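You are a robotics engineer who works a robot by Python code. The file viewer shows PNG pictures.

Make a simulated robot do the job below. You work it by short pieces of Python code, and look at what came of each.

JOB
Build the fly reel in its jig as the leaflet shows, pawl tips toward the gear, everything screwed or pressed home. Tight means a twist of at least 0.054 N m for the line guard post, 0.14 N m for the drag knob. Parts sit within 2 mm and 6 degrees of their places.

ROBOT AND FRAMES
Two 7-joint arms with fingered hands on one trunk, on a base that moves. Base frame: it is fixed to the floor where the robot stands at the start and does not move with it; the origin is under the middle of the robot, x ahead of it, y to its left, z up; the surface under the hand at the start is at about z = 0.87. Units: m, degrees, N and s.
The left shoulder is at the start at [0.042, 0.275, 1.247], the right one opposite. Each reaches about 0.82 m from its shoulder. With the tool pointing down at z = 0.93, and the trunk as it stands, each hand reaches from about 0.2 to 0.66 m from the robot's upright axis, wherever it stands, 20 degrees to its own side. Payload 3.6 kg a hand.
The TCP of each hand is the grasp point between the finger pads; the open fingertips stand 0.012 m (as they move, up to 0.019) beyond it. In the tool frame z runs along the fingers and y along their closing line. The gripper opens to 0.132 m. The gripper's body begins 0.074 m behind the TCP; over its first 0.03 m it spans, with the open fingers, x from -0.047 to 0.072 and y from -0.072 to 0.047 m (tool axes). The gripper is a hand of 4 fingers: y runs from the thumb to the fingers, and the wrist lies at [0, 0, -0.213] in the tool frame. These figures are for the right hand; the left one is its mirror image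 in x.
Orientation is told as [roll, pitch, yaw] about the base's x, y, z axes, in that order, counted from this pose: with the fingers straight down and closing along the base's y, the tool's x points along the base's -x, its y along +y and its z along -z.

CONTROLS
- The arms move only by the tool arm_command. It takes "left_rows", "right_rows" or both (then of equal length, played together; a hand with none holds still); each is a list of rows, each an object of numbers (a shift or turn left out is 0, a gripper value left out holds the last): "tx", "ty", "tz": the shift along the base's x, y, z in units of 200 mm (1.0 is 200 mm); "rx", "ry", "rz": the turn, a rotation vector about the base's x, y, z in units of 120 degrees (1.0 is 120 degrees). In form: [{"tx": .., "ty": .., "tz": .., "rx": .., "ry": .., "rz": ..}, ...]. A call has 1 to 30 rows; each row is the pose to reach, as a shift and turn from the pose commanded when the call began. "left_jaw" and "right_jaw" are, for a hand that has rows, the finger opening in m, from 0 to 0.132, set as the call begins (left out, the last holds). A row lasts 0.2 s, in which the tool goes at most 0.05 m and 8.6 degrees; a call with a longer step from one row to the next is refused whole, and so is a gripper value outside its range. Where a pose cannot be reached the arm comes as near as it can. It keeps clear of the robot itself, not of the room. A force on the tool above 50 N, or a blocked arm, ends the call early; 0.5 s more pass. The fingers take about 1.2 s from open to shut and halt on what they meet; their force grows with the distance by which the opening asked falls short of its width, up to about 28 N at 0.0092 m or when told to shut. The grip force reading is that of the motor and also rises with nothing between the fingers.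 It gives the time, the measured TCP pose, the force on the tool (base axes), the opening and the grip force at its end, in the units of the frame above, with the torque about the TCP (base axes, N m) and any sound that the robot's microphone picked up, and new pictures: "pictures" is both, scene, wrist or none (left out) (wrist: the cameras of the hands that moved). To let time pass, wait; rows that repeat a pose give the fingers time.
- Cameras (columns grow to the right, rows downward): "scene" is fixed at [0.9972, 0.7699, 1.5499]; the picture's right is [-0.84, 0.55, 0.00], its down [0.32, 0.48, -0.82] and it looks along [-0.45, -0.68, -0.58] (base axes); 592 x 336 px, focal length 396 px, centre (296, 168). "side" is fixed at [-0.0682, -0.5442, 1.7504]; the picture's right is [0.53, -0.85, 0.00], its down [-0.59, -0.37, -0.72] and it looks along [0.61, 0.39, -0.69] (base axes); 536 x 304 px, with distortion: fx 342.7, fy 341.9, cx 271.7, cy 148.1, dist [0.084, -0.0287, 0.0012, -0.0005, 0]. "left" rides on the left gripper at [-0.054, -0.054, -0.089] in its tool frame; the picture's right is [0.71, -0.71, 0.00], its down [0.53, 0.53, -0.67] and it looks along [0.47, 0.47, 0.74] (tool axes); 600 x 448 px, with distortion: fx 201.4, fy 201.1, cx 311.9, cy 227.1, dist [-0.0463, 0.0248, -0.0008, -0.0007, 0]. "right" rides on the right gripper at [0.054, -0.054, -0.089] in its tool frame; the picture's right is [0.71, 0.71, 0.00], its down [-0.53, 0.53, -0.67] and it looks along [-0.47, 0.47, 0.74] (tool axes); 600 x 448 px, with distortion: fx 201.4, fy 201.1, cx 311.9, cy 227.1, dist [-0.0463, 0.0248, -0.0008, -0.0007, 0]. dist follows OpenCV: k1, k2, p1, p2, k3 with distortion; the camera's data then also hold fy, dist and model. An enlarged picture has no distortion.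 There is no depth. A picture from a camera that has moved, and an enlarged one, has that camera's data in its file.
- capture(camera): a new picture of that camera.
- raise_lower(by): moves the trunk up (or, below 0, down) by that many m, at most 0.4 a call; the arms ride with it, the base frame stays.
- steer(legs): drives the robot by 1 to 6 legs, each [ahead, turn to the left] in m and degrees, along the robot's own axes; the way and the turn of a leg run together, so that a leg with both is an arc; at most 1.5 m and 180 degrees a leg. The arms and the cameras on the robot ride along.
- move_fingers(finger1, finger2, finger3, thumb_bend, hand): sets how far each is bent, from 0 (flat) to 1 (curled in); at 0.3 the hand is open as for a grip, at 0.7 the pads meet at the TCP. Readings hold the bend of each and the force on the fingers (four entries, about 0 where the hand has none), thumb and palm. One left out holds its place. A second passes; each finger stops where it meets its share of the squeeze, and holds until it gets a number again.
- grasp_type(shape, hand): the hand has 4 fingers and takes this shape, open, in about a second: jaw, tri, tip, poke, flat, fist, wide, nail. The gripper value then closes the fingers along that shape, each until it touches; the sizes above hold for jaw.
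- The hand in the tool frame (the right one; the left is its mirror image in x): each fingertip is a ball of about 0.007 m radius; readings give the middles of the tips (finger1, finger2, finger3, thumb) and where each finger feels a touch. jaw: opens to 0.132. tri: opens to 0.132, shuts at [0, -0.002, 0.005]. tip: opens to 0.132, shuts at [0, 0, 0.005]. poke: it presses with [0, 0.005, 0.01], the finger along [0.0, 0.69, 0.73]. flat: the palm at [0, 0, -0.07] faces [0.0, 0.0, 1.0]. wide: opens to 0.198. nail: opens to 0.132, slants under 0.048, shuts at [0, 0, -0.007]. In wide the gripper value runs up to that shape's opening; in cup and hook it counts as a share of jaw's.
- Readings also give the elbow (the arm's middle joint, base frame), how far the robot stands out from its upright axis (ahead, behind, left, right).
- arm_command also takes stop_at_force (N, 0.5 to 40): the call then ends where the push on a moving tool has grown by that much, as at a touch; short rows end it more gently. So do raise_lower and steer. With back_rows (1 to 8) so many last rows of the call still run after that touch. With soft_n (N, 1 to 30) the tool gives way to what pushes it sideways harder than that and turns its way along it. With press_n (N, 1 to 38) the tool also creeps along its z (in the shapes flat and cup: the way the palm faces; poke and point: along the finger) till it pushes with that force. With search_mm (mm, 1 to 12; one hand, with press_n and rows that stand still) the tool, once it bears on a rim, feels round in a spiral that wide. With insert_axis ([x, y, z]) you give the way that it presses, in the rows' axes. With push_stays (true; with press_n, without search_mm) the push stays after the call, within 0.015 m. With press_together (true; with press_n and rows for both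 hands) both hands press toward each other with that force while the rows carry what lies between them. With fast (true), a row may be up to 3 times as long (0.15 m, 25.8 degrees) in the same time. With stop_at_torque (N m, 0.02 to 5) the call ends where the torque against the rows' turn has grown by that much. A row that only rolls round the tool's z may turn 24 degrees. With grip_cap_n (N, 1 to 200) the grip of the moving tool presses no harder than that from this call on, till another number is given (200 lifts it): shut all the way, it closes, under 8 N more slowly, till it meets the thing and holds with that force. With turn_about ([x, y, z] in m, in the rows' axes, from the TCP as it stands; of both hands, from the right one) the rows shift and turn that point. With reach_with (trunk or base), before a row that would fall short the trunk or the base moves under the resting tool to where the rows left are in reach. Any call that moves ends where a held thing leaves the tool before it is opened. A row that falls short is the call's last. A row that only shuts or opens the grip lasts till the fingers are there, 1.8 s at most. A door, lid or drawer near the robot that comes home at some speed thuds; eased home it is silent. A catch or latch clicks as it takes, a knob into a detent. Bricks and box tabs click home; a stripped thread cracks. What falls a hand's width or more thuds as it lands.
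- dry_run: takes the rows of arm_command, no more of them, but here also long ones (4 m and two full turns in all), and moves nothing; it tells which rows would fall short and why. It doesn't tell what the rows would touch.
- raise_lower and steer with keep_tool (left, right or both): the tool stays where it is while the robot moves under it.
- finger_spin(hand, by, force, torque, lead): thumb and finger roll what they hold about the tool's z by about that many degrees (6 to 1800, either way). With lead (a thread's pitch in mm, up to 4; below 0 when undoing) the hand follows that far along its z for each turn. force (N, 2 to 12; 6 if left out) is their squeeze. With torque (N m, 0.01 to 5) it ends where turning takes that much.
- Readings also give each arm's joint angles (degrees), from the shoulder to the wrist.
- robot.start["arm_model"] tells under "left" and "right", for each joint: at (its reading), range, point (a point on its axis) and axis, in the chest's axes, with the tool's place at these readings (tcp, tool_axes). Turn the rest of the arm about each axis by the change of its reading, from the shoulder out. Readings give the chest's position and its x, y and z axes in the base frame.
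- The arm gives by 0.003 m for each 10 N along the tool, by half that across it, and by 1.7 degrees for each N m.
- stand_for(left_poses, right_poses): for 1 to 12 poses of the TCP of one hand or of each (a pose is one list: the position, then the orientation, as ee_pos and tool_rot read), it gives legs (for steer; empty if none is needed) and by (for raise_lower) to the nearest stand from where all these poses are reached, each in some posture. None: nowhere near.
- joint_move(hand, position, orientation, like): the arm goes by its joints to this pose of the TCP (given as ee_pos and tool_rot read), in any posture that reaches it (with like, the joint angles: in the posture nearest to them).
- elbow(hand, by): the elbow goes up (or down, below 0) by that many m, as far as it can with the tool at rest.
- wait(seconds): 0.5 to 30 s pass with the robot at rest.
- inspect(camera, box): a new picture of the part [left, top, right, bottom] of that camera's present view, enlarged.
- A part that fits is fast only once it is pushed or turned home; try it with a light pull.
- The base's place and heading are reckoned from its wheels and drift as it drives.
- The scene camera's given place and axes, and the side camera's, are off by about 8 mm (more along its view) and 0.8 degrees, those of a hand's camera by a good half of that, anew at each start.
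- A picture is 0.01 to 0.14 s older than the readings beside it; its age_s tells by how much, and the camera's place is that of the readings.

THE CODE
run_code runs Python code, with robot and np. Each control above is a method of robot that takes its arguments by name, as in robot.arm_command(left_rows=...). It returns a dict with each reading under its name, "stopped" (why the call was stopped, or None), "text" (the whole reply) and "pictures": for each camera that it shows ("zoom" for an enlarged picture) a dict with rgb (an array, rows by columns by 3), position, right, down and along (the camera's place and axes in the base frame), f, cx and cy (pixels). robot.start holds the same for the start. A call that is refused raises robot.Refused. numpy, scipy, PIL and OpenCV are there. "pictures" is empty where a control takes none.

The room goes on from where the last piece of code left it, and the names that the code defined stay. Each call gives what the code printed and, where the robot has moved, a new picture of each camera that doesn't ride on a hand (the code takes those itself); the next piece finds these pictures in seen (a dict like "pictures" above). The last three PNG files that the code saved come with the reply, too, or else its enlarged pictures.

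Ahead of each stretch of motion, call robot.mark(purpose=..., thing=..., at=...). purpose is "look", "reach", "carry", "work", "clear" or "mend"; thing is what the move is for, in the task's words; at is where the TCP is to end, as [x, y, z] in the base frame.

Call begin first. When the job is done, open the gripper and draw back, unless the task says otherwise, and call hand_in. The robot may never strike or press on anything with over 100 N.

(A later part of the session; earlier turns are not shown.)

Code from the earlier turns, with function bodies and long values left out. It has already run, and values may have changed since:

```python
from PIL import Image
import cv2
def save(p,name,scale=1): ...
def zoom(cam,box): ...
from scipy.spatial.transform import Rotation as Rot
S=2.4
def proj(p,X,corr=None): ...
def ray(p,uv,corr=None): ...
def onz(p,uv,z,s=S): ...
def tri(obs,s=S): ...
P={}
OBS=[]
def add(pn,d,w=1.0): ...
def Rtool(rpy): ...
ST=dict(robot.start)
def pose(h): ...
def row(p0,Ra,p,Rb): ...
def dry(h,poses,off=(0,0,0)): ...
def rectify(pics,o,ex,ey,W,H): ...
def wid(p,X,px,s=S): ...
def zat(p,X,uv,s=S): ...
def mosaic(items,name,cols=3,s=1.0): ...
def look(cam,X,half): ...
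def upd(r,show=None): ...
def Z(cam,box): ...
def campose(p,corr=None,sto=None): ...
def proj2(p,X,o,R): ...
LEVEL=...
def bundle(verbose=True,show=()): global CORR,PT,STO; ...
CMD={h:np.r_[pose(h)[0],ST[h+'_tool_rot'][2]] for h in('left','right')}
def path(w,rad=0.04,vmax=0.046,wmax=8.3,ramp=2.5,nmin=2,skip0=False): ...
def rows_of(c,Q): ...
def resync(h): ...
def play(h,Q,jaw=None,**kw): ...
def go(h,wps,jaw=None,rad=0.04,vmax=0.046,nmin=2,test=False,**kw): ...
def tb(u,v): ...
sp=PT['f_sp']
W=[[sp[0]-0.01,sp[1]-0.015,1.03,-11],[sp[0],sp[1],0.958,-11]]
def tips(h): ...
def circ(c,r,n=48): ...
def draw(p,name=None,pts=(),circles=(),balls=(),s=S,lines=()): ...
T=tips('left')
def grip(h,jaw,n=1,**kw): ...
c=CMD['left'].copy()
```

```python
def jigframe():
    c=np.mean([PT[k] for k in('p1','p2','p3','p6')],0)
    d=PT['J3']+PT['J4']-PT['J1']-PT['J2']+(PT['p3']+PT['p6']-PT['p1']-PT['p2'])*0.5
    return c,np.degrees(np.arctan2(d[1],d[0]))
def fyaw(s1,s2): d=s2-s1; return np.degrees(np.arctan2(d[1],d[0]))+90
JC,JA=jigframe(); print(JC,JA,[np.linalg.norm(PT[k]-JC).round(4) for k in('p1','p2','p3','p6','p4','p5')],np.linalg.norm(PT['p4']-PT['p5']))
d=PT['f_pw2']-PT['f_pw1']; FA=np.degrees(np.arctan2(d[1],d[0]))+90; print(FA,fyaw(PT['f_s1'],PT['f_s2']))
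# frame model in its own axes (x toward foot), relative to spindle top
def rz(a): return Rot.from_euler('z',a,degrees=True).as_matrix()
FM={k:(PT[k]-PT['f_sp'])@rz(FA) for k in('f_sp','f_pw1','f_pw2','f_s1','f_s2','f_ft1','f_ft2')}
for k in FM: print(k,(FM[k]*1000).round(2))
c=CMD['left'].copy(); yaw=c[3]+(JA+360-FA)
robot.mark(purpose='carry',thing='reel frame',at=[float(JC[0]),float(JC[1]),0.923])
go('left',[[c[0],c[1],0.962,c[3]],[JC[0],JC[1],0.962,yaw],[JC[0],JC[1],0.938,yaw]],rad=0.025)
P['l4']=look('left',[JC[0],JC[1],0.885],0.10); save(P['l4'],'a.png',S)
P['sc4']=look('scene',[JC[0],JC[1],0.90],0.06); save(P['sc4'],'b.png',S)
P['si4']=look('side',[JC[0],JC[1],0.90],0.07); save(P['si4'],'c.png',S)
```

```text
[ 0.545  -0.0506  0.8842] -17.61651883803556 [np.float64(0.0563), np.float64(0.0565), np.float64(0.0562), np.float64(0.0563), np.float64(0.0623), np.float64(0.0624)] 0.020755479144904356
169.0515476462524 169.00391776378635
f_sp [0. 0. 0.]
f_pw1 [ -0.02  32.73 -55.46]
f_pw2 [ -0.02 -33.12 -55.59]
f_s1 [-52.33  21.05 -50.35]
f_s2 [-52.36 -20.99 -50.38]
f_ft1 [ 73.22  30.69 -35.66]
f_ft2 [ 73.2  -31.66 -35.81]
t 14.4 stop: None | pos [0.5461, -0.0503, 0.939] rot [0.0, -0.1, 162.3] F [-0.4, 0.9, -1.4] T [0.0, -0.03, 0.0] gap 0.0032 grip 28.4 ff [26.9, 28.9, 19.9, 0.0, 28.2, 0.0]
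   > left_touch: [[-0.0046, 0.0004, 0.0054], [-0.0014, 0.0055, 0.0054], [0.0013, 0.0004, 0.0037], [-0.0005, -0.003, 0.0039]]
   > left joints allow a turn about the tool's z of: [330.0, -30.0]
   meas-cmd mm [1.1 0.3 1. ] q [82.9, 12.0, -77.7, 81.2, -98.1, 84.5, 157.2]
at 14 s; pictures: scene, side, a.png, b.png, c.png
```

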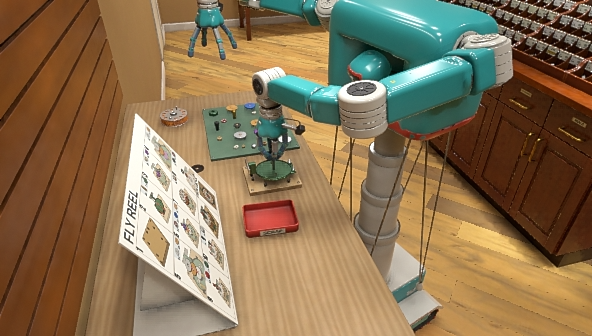

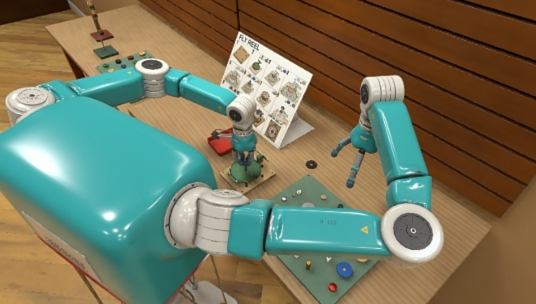

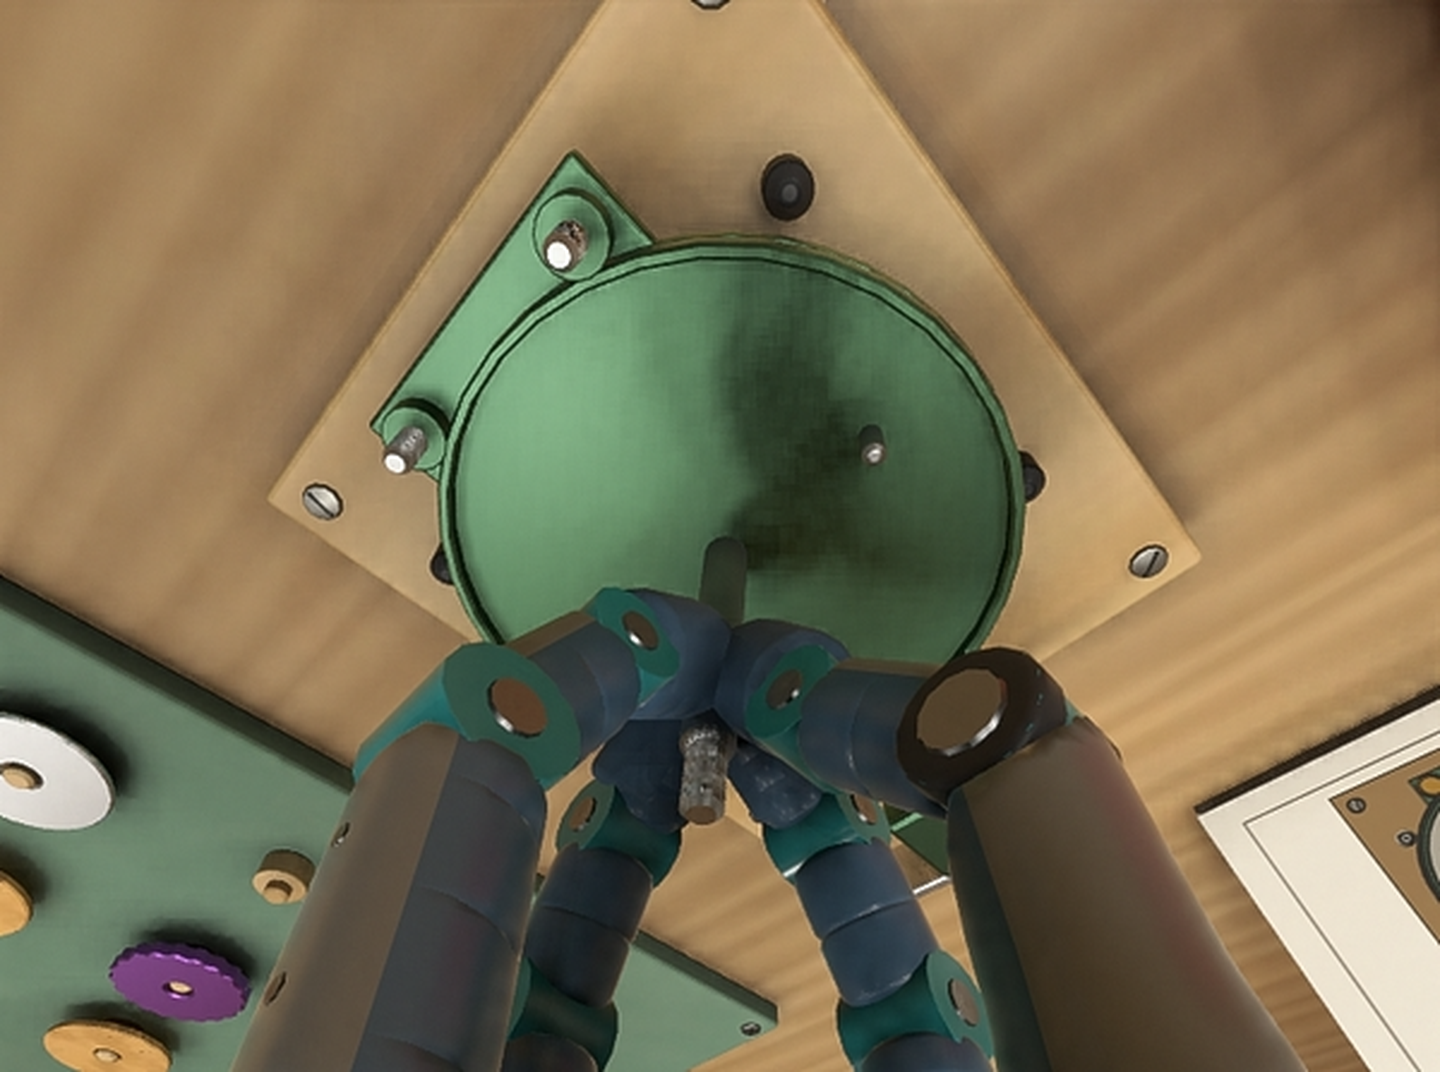

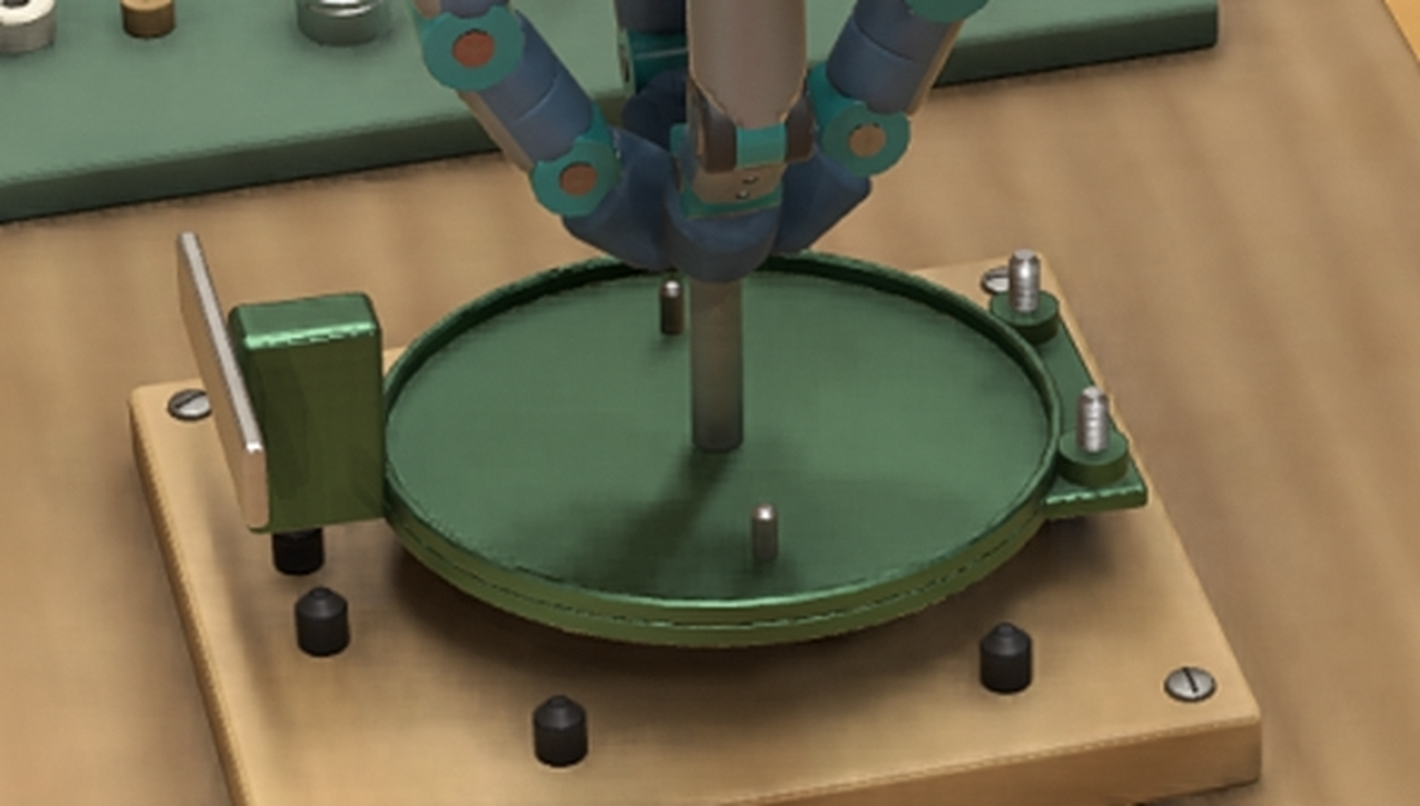

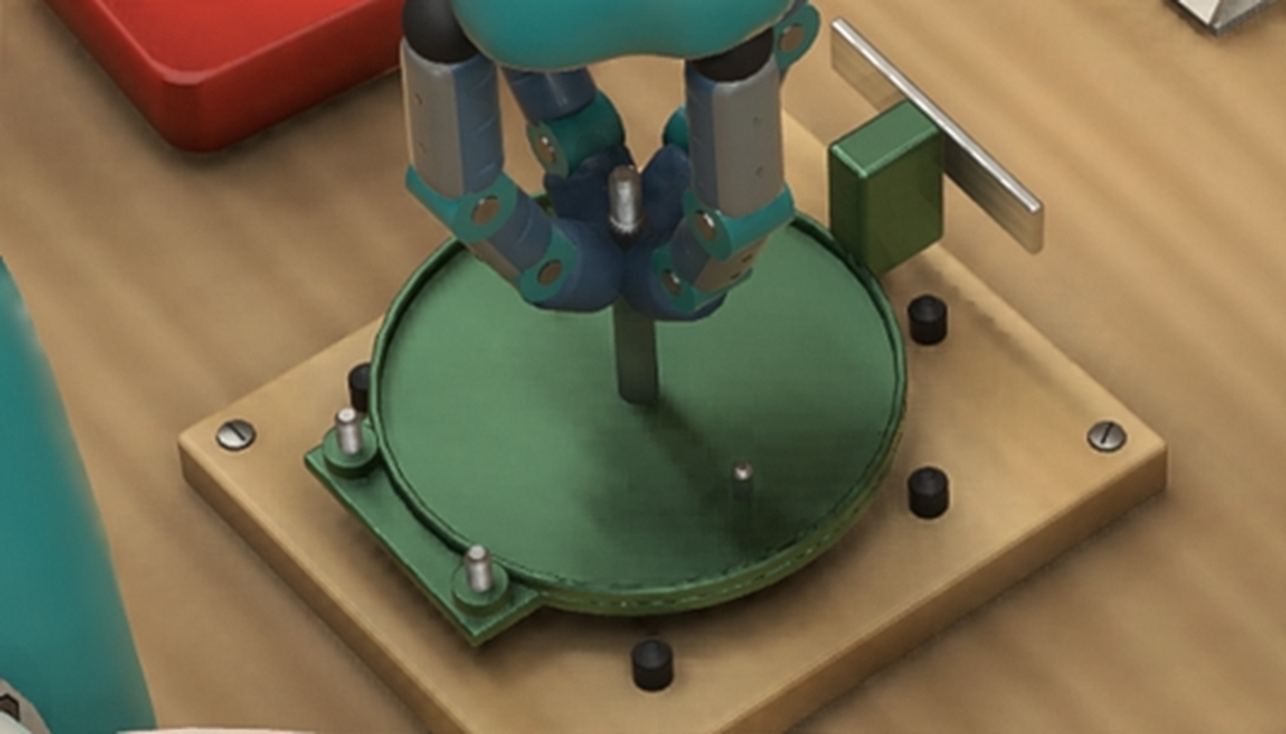

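```python
add('l4',dict(J1=(321,501),J3=(1148,561),p2=(790,192),steel1=(15,777),gear=(179,987),cork1=(106,1055),mB=(750,1029),h_s1=(559,255),h_s2=(395,463),h_pw1=(874,454),h_sp=(703,812)))
add('sc4',dict(J2=(1189,683),J4=(190,404),h_s1=(1091,393),h_s2=(1024,256),h_pw1=(765,510),h_pw2=(671,286),h_ft1=(252,449),h_ft2=(188,236)),0.6)
add('si4',dict(J2=(235,434),J4=(1106,436),h_s1=(346,414),h_s2=(476,551),h_pw2=(742,470),h_sp=(624,173),h_ft1=(838,23),h_ft2=(1037,208)),0.6)
bundle(show=['h_sp','h_s1','h_s2','h_pw1','h_pw2','h_ft1','h_ft2','J1','J2','J3','J4','p1','p2','p3','p4','p5','p6'])
def rigid(A,B):
    A=np.array(A);B=np.array(B);a=A.mean(0);b=B.mean(0); R,_=Rot.align_vectors(B-b,A-a); t=b-R.apply(a); return R,t,np.linalg.norm(R.apply(A)+t-B,axis=1)*1000
ks=['sp','s1','s2','pw1','pw2','ft1','ft2']
d=PT['f_pw2']-PT['f_pw1']; FA=np.degrees(np.arctan2(d[1],d[0]))+90
FM={k:(PT['f_'+k]-PT['f_sp'])@rz(FA) for k in ks}
R,t,e=rigid([FM[k] for k in ks],[PT['h_'+k] for k in ks]); JC,JA=jigframe()
print(R.as_euler('xyz',degrees=True),t,e,'bottom',R.apply([0,0,-0.066])+t,'jig',JC,JA,np.degrees(np.arctan2(*((PT['p4']+PT['p5'])/2-JC)[[1,0]])))
print(CMD['left'],pose('left')[0])
```

```text
rms 8.63
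  outlier l4 cork1 180.6
scene [-1.45  0.07 17.89] [ 0.29 -0.26 -0.2 ] sd [1.7 2.  2.1]
side [-5.15  1.13 -4.33] [-0.04  0.14  0.04] sd [2.3 2.5 2.5]
left [-1.83 -2.11 -0.85] [ 0.31 -0.41  0.02] sd [0.5 1.5 1.6]
right [ 1.31 -0.33 -2.32] [ 0.39 -0.52 -0.05] sd [1.5 1.8 1.8]
('left', 1.9) [ 0.16 -0.39  0.58] [ 0.04 -0.07 -0.02]
('right', 1.9) [-0.13  0.07 -0.08] [-0.    0.01  0.  ]
('left', 5.3) [-0.11  0.33 -0.25] [ 0.02  0.02 -0.02]
('left', 14.4) [-0.02  0.01  0.55] [ 0.01 -0.01  0.03]
h_sp [ 0.5423 -0.0523  0.9559] [0.5 0.6 2.1]
h_s1 [ 0.5015 -0.0141  0.9059] [0.5 0.5 2.2]
h_s2 [ 0.4885 -0.0537  0.9035] [0.5 0.6 2.2]
h_pw1 [ 0.5548 -0.0186  0.9027] [0.5 0.5 2.2]
h_pw2 [ 0.5345 -0.0815  0.8989] [0.6 0.6 2.2]
h_ft1 [ 0.6233 -0.0444  0.9244] [0.5 0.6 2.2]
h_ft2 [ 0.604  -0.1031  0.9211] [0.6 0.6 2.2]
J1 [ 0.473  -0.0847  0.8756] [0.5 0.6 2.2]
J2 [0.5062 0.0198 0.8757] [0.4 0.5 2.2]
J3 [ 0.6294 -0.0196  0.8757] [0.5 0.4 2.2]
J4 [ 0.5965 -0.1239  0.8756] [0.6 0.6 2.2]
p1 [ 0.5    -0.0841  0.8835] [0.6 0.6 2.2]
p2 [0.5278 0.0033 0.8835] [0.4 0.4 2.2]
p3 [ 0.5908 -0.0173  0.8835] [0.5 0.5 2.2]
p4 [ 0.6072 -0.0596  0.8835] [0.5 0.5 2.2]
p5 [ 0.6009 -0.0794  0.8835] [0.5 0.5 2.2]
p6 [ 0.5633 -0.1041  0.8835] [0.6 0.6 2.2]
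[  3.1203  -1.6316 -18.0015] [ 0.5425 -0.0523  0.9564] [0.4542 0.3604 0.2339 0.1871 0.2891 0.3109 0.38  ] bottom [ 0.5454 -0.0495  0.8905] jig [ 0.5455 -0.0506  0.8835] -17.73585490917226 -17.9077588702096
[  0.545   -0.0506   0.938  162.3319] [ 0.5461 -0.0503  0.939 ]
at 14 s; pictures: none, as the robot has not moved
```

```python
OBS[:]=[(a,('cork2' if (a=='l4' and b=='cork1') else b),c,d) for a,b,c,d in OBS]
bundle()
R,t,e=rigid([FM[k] for k in ks],[PT['h_'+k] for k in ks]); JC,JA=jigframe()
B=R.apply([0,0,-0.0656])+t; dR=Rot.from_euler('z',-17.8,degrees=True)*R.inv()
tcp=pose('left')[0]; sh=np.r_[JC[:2],B[2]]+dR.apply(tcp-B)-tcp; rv=np.degrees(dR.as_rotvec()); print(sh,rv,B)
def rw(d,rv): return dict(tx=float(d[0]/.2),ty=float(d[1]/.2),tz=float(d[2]/.2),rx=float(rv[0]/120),ry=float(rv[1]/120),rz=float(rv[2]/120))
rows=[rw(sh*f+[0,0,dz],rv*f) for f,dz in((.5,0),(1,-.002),(1,-.005),(1,-.008),(1,-.011),(1,-.0135),(1,-.0155),(1,-.017),(1,-.018))]
robot.mark(purpose='carry',thing='reel frame',at=[float(v) for v in tcp+sh+[0,0,-0.0155]])
r=upd(robot.arm_command(left_rows=rows,stop_at_force=4),'left')
P['sc5']=look('scene',[JC[0],JC[1],0.89],0.055); save(P['sc5'],'b.png',S)
P['si5']=look('side',[JC[0],JC[1],0.89],0.06); save(P['si5'],'c.png',S)
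P['l5']=look('left',[JC[0],JC[1],0.885],0.10); save(P['l5'],'a.png',S)
```

```text
rms 0.54
scene [-1.7   0.04 17.88] [ 0.29 -0.25 -0.22] sd [1.7 2.  2.1]
side [-5.3   1.42 -3.98] [-0.02  0.15  0.04] sd [2.3 2.5 2.5]
left [-1.83 -2.15 -0.89] [ 0.29 -0.39 -0.02] sd [0.5 1.5 1.6]
right [ 1.57 -0.26 -2.32] [ 0.37 -0.53 -0.06] sd [1.5 1.8 1.8]
('left', 1.9) [ 0.15 -0.41  0.57] [ 0.04 -0.06 -0.06]
('right', 1.9) [-0.14  0.07 -0.06] [-0.    0.01  0.  ]
('left', 5.3) [-0.09  0.36 -0.21] [ 0.02  0.02 -0.02]
('left', 14.4) [-0.02  0.01  0.5 ] [ 0.   -0.    0.09]
[ 0.0022  0.001  -0.0001] [-2.4514  2.4934  0.1381] [ 0.5454 -0.0494  0.891 ]
t 16.7 stop: stopped in row 9 (left hand): the force on the tool changed by as much as was asked; the commanded pose now lies on the row's line, as far along as the tool got | pos [0.5469, -0.0481, 0.9254] rot [2.9, -1.6, 162.7] F [-0.1, 0.0, -0.2] T [0.04, 0.05, 0.02] gap 0.0029 grip 28.1 ff [27.3, 29.9, 18.6, 0.0, 26.5, 0.1]
   > left_touch: [[-0.0049, 0.0011, 0.0052], [-0.0008, 0.006, 0.0056], [0.002, 0.001, 0.0046], [-0.0013, -0.0018, 0.003]]
   > left joints allow a turn about the tool's z of: [320.0, -20.0]
   > stopped in row 9 (left hand): the force on the tool changed by as much as was asked; the commanded pose now lies on the row's line, as far along as the tool got
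at 17 s; pictures: scene, side, b.png, c.png, a.png
```

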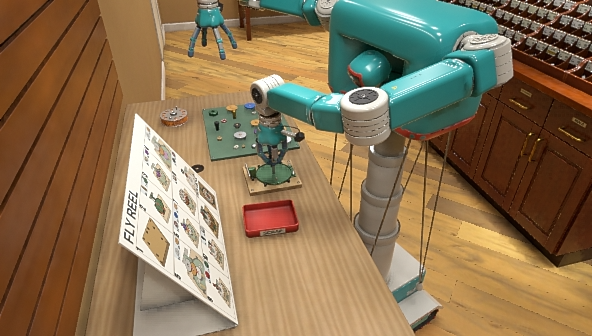

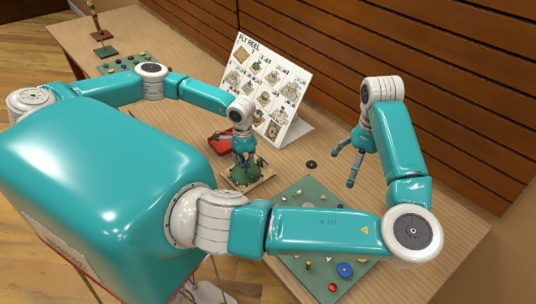

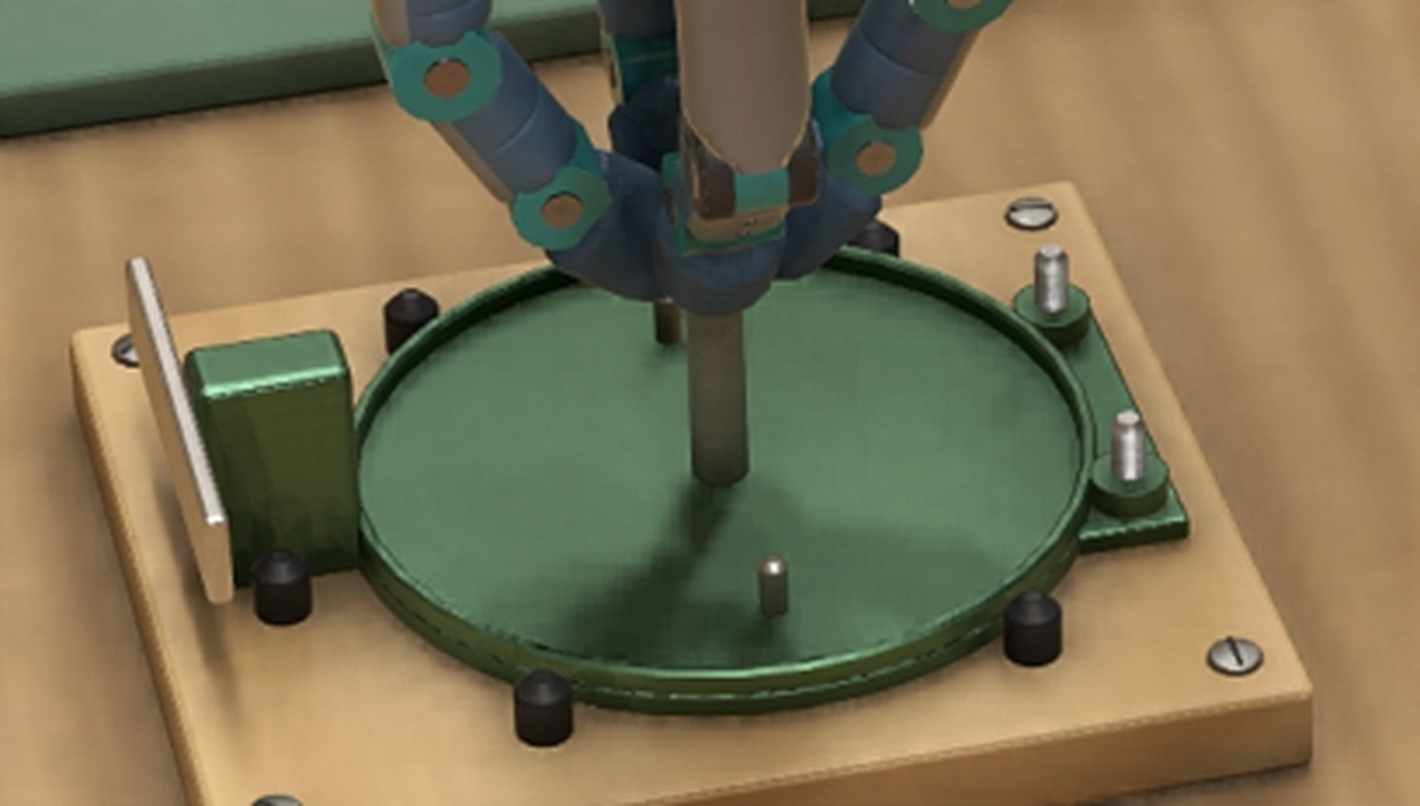

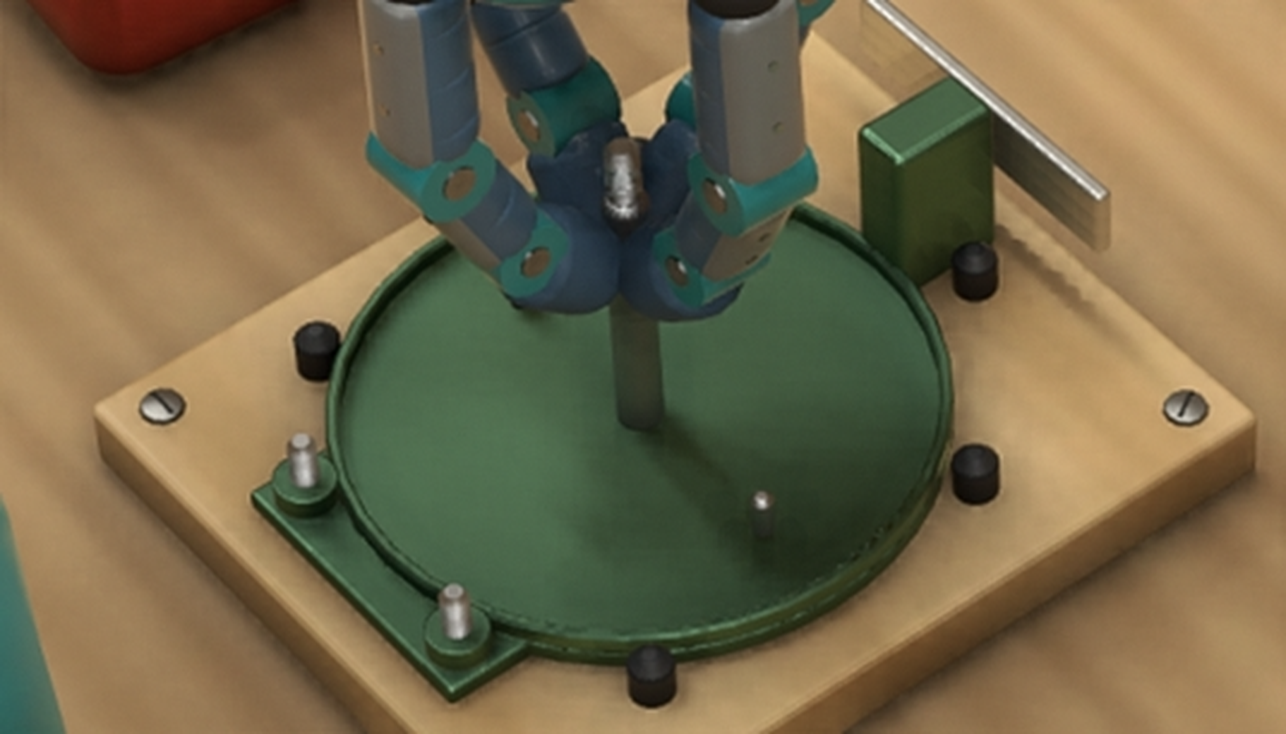

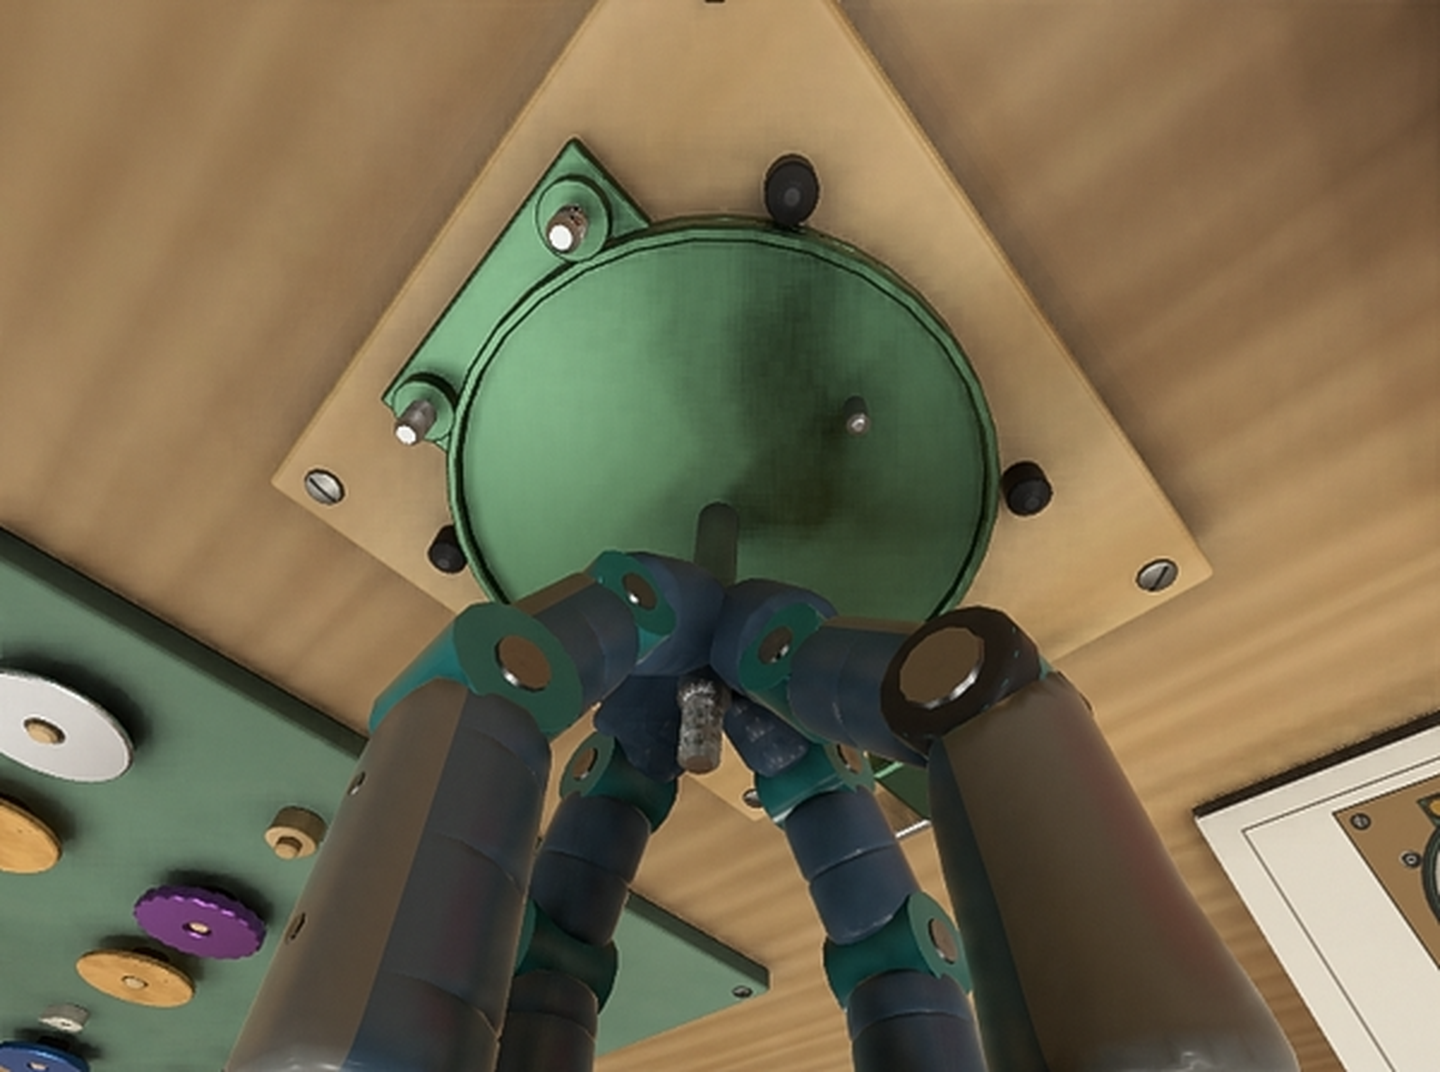

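```python
add('l5',dict(J1=(323,486),J3=(1156,575),p2=(793,196),p3=(1032,496),steel1=(42,730),gear=(199,928),cork2=(134,982),mB=(741,992),g_s1=(561,236),g_s2=(406,433),g_pw1=(857,423),g_sp=(697,761)))
add('sc5',dict(J1=(1031,213),J2=(1235,656),g_s1=(1128,417),g_s2=(1050,251),g_pw1=(773,565),g_ft1=(214,521),g_ft2=(137,261)),0.6)
add('si5',dict(J2=(162,406),J4=(1185,407),g_s1=(301,440),g_s2=(453,591),g_sp=(622,145),g_ft2=(1103,194)),0.6)
bundle(show=['g_sp','g_s1','g_s2','g_pw1','g_ft2','J1','f_sp'])
k2=['sp','s1','s2','pw1','ft2']
R,t,e=rigid([FM[k] for k in k2],[PT['g_'+k] for k in k2]); JC,JA=jigframe()
print(R.as_euler('xyz',degrees=True),t,e,'bottom',R.apply([0,0,-0.0656])+t,'jig',JC,JA)
print('jig thickness', zat(P['sc5'],onz(P['sc5'],(1310,690),PT['J1'][2]-0.0006),(1311,763)), PT['J1'][2]-0.0006)
```

```text
rms 0.58
scene [-1.61  0.45 17.96] [ 0.3  -0.26 -0.25] sd [1.6 1.9 2. ]
side [-5.51  1.99 -3.94] [ 0.    0.16 -0.01] sd [2.2 2.3 2.4]
left [-2.01 -2.01 -0.5 ] [ 0.37 -0.36 -0.03] sd [0.4 1.4 1.5]
right [ 1.23 -0.23 -2.08] [ 0.38 -0.51 -0.09] sd [1.5 1.8 1.7]
('right', 1.9) [-0.13  0.08 -0.07] [-0.    0.01  0.  ]
('left', 5.3) [-0.11  0.28 -0.23] [ 0.02  0.02 -0.02]
('left', 14.4) [0.05 0.23 0.68] [-0.02 -0.    0.09]
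('left', 16.7) [-0.07 -0.23 -0.19] [ 0.04 -0.01 -0.01]
g_sp [ 0.5448 -0.0502  0.942 ] [0.5 0.5 2.1]
g_s1 [ 0.5013 -0.0145  0.8921] [0.4 0.4 2.1]
g_s2 [ 0.4886 -0.0544  0.892 ] [0.5 0.5 2.1]
g_pw1 [ 0.5546 -0.019   0.8857] [0.4 0.4 2.1]
g_ft2 [ 0.6057 -0.1018  0.9061] [0.5 0.5 2.1]
J1 [ 0.4731 -0.0847  0.8755] [0.5 0.5 2.1]
f_sp [0.7378 0.3582 0.9281] [0.6 0.6 2.2]
[ -0.3558   0.2593 -17.2407] [ 0.5452 -0.0499  0.942 ] [0.4957 0.4327 0.2583 0.576  0.2965] bottom [ 0.5448 -0.0502  0.8764] jig [ 0.5457 -0.0503  0.8833] -17.608710269565087
jig thickness 0.8626370333066983 0.8748862719682383
at 17 s; pictures: none, as the robot has not moved
```

```python
r=upd(robot.arm_command(left_rows=[rw([0,0,-0.001],[0,0,0]),rw([0,0,-0.002],[0,0,0])]),'left')
robot.mark(purpose='clear',thing='reel frame',at=[0.503,0.186,0.955])
grip('left',0.05)
resync('left'); c=CMD['left'].copy()
Q=path([c,[c[0],c[1]+0.004,0.985,c[3]],[0.503,0.186,0.985,145],[0.503,0.186,0.955,145]],rad=0.03)
rows=[]
tilt=Rot.from_rotvec(-np.radians([rv[0],rv[1],0]))
for i,q in enumerate(Q):
    f=np.clip((i-2)/(len(Q)-3),0,1)
    Rr=Rot.from_euler('z',q[3]-c[3],degrees=True)*Rot.from_rotvec(tilt.as_rotvec()*f)
    rows.append(rw(q[:3]-c[:3],np.degrees(Rr.as_rotvec())))
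r=upd(robot.arm_command(left_rows=rows[:4]),'left') if False else None
r=upd(robot.arm_command(left_rows=rows,left_jaw=0.07),'left'); resync('left')
P['l6']=look('left',[JC[0],JC[1],0.90],0.065); save(P['l6'],'a.png',S)
P['sc6']=look('scene',[JC[0],JC[1],0.90],0.055); save(P['sc6'],'b.png',S)
P['si6']=look('side',[JC[0],JC[1],0.895],0.06); save(P['si6'],'c.png',S)
```

```text
t 17.6 stop: None | pos [0.5486, -0.0497, 0.9248] rot [2.9, -1.6, 162.7] F [-0.8, 1.5, 5.2] T [0.0, 0.0, 0.0] gap 0.003 grip 27.9 ff [28.2, 30.1, 18.7, 0.0, 27.4, 0.0]
   > left_touch: [[-0.005, 0.0005, 0.0054], [-0.0005, 0.0064, 0.005], [0.0016, 0.0011, 0.0035], [-0.001, -0.0012, 0.0036]]
   > left joints allow a turn about the tool's z of: [320.0, -20.0]
t 19.5 stop: None | pos [0.5471, -0.0484, 0.924] rot [2.9, -1.6, 162.7] F [-0.2, 0.4, -0.3] T [0.02, -0.02, 0.03] gap 0.0502 grip 0.0 ff [0.0, 0.1, 0.0, 0.1, 0.0, 0.0]
   > left_mean force: [0.31, 0.52, 0.87]
   > right_mean force: [-0.09, 0.19, -0.15]
   > left joints allow a turn about the tool's z of: [320.0, -20.0]
   tips mm [[-31.7, 0.6, 5.4], [-0.3, 31.3, 4.8], [32.2, -0.3, 5.0], [-0.2, -31.0, 5.0]]
t 21.8 stop: None | pos [0.5032, 0.1835, 0.9525] rot [0.1, -0.3, 144.8] F [-0.4, 0.4, 1.2] T [0.01, -0.01, -0.01] gap 0.0694 grip 0.0 ff [0.0, 0.0, 0.0, 0.0, 0.0, 0.0]
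   > left joints allow a turn about the tool's z of: [310.0, -40.0]
at 22 s; pictures: scene, side, a.png, b.png, c.png
```

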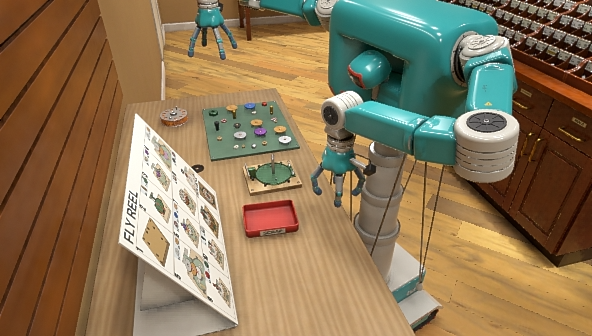

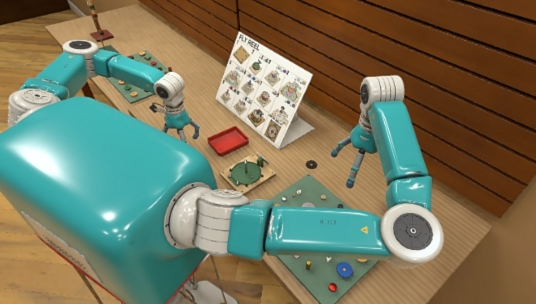

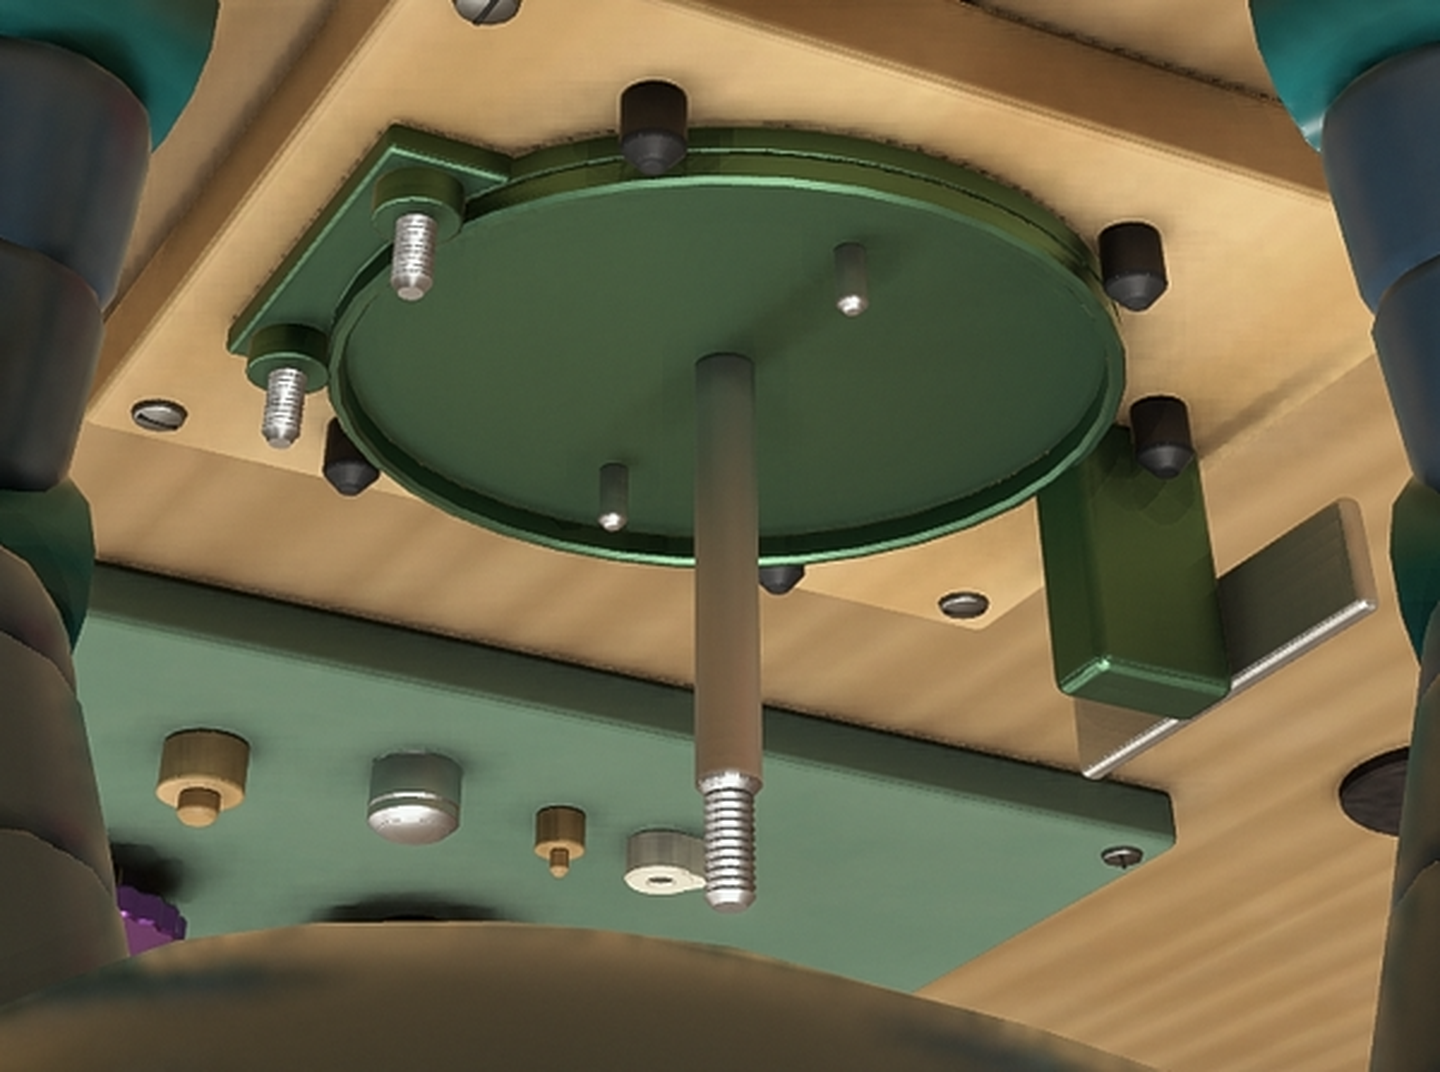

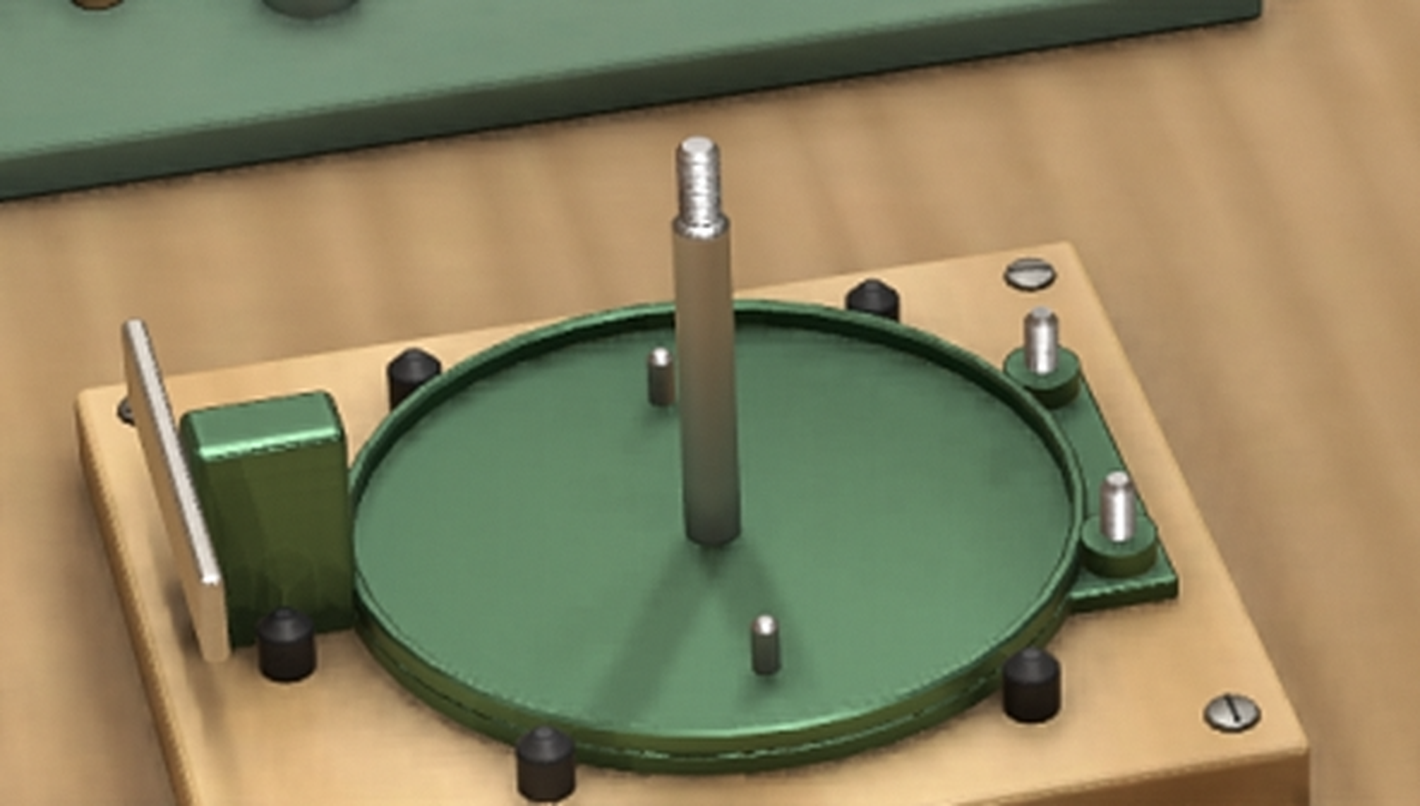

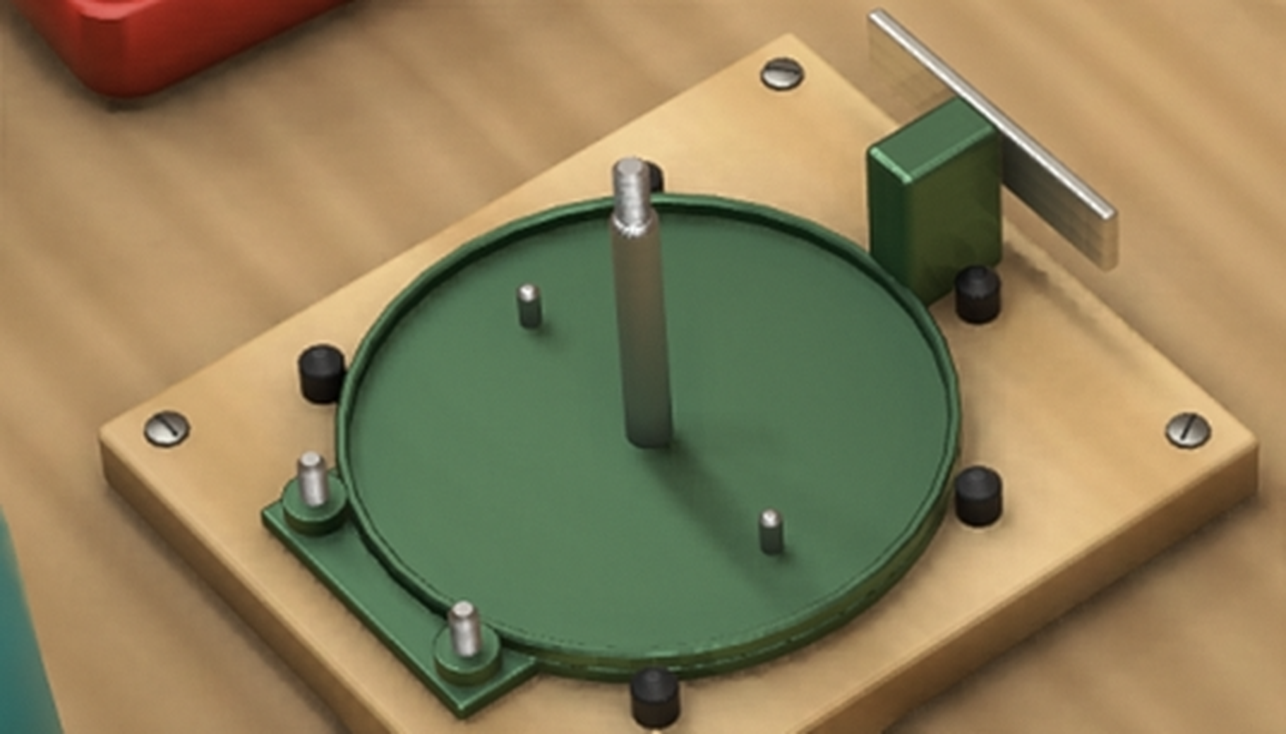

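```python
add('l6',dict(J1=(159,415),J4=(964,605),mB=(1122,857),pawl2=(660,879),j_s1=(412,293),j_s2=(280,441),j_pw1=(852,311),j_pw2=(612,525),j_sp=(729,904),j_ft1=(1368,604),j_ft2=(1090,773)),0.6)
add('sc6',dict(J1=(1029,273),J2=(1232,712),j_sp=(697,144),j_s1=(1116,478),j_s2=(1040,314),j_pw1=(764,620),j_pw2=(659,352),j_ft1=(209,578),j_ft2=(133,324)),0.6)
add('si6',dict(J2=(167,428),J3=(782,73),J4=(1188,430),j_sp=(630,164),j_s1=(310,458),j_s2=(462,607),j_pw1=(528,289),j_pw2=(770,514),j_ft1=(876,14),j_ft2=(1110,213)),0.6)
LEVEL+=[('j_s1','j_s2'),('j_pw1','j_pw2'),('j_ft1','j_ft2')]
bundle(show=['j_'+k for k in ks]+['post1','post2','mA'])
R,t,e=rigid([FM[k] for k in ks],[PT['j_'+k] for k in ks]); print(R.as_euler('xyz',degrees=True),t,e,jigframe())
X=PT['post2']
robot.mark(purpose='reach',thing='line guard post',at=[float(X[0]),float(X[1]),0.900])
r=upd(robot.grasp_type(shape='tip',hand='right'),'right'); print(ST['right_fingertips'])
CMD['right']=np.r_[0.5406,-0.4198,1.1342,-0.15]
go('right',[[X[0],X[1],0.97,100],[X[0],X[1],0.925,100]],jaw=0.03)
print(ST['right_fingertips'])
P['r7']=look('right',X,0.11); draw(P['r7'],'a.png',pts=list(PT.values())[:22],balls=tips('right'))
P['sc7']=look('scene',X+[0,0,0.01],0.06); draw(P['sc7'],'b.png',balls=tips('right'));
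```

```text
rms 0.55
scene [-1.75  0.64 16.75] [ 0.3  -0.25 -0.26] sd [1.4 1.9 1.9]
side [-5.76  2.37 -4.74] [ 0.02  0.17 -0.03] sd [2.  2.3 2.3]
left [-2.2  -1.88 -0.46] [ 0.38 -0.36 -0.01] sd [0.4 1.4 1.5]
right [ 1.16 -0.32 -2.47] [ 0.39 -0.53 -0.1 ] sd [1.4 1.8 1.7]
('left', 5.3) [-0.    0.38 -0.33] [ 0.02  0.01 -0.02]
('left', 14.4) [0.05 0.4  0.68] [-0.02 -0.01  0.11]
('left', 16.7) [-0.07 -0.04 -0.22] [ 0.04 -0.01  0.01]
('left', 21.8) [-0.06 -0.35  0.04] [ 0.    0.   -0.03]
j_sp [ 0.5462 -0.0504  0.9421] [0.4 0.5 2.1]
j_s1 [ 0.5026 -0.0147  0.892 ] [0.4 0.5 2.1]
j_s2 [ 0.4899 -0.0544  0.892 ] [0.5 0.5 2.1]
j_pw1 [ 0.556  -0.0191  0.8866] [0.4 0.4 2.1]
j_pw2 [ 0.5362 -0.0818  0.8866] [0.5 0.5 2.1]
j_ft1 [ 0.6257 -0.043   0.906 ] [0.4 0.5 2.1]
j_ft2 [ 0.607  -0.1021  0.906 ] [0.5 0.5 2.1]
post1 [ 0.3585 -0.3868  0.9023] [1.  0.9 2.1]
post2 [ 0.4876 -0.4274  0.9023] [1.  0.9 2.1]
mA [ 0.3991 -0.1528  0.8714] [0.6 0.6 2.1]
[ -0.0454   0.2316 -17.3628] [ 0.5465 -0.0503  0.9422] [0.3546 0.2242 0.2753 0.1445 0.1787 0.3623 0.3848] (array([ 0.5456, -0.0504,  0.883 ]), np.float64(-17.57847114417054))
t 22.7 stop: None | pos [0.5405, -0.4204, 1.133] rot [-0.1, 0.1, -0.1] F [-1.3, 0.4, 0.8] T [0.03, -0.01, 0.01] gap 0.1321 grip 0.1 ff [0.0, 0.0, 0.0, 0.0, 0.0, 0.0]
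[[0.0933, -0.0005, -0.0081], [-0.0006, 0.0721, 0.005], [-0.0946, 0.0004, -0.007], [0.0003, -0.0727, 0.005]]
t 26.4 stop: None | pos [0.4881, -0.4276, 0.9233] rot [0.2, 0.0, 100.0] F [0.0, -0.1, 0.2] T [-0.01, 0.0, 0.0] gap 0.0291 grip 0.1 ff [0.1, 0.0, 0.0, 0.0, 0.0, 0.0]
   > right joints allow a turn about the tool's z of: [140.0, -200.0]
   meas-cmd mm [ 0.5 -0.2 -1.7] q [28.8, 86.1, -42.3, 118.8, -98.9, 77.4, 29.9]
[[0.0956, -0.0002, -0.0099], [-0.0001, 0.0219, 0.0046], [-0.0951, 0.0001, -0.008], [0.0, -0.0218, 0.0054]]
at 26 s; pictures: scene, side, a.png, b.png
```

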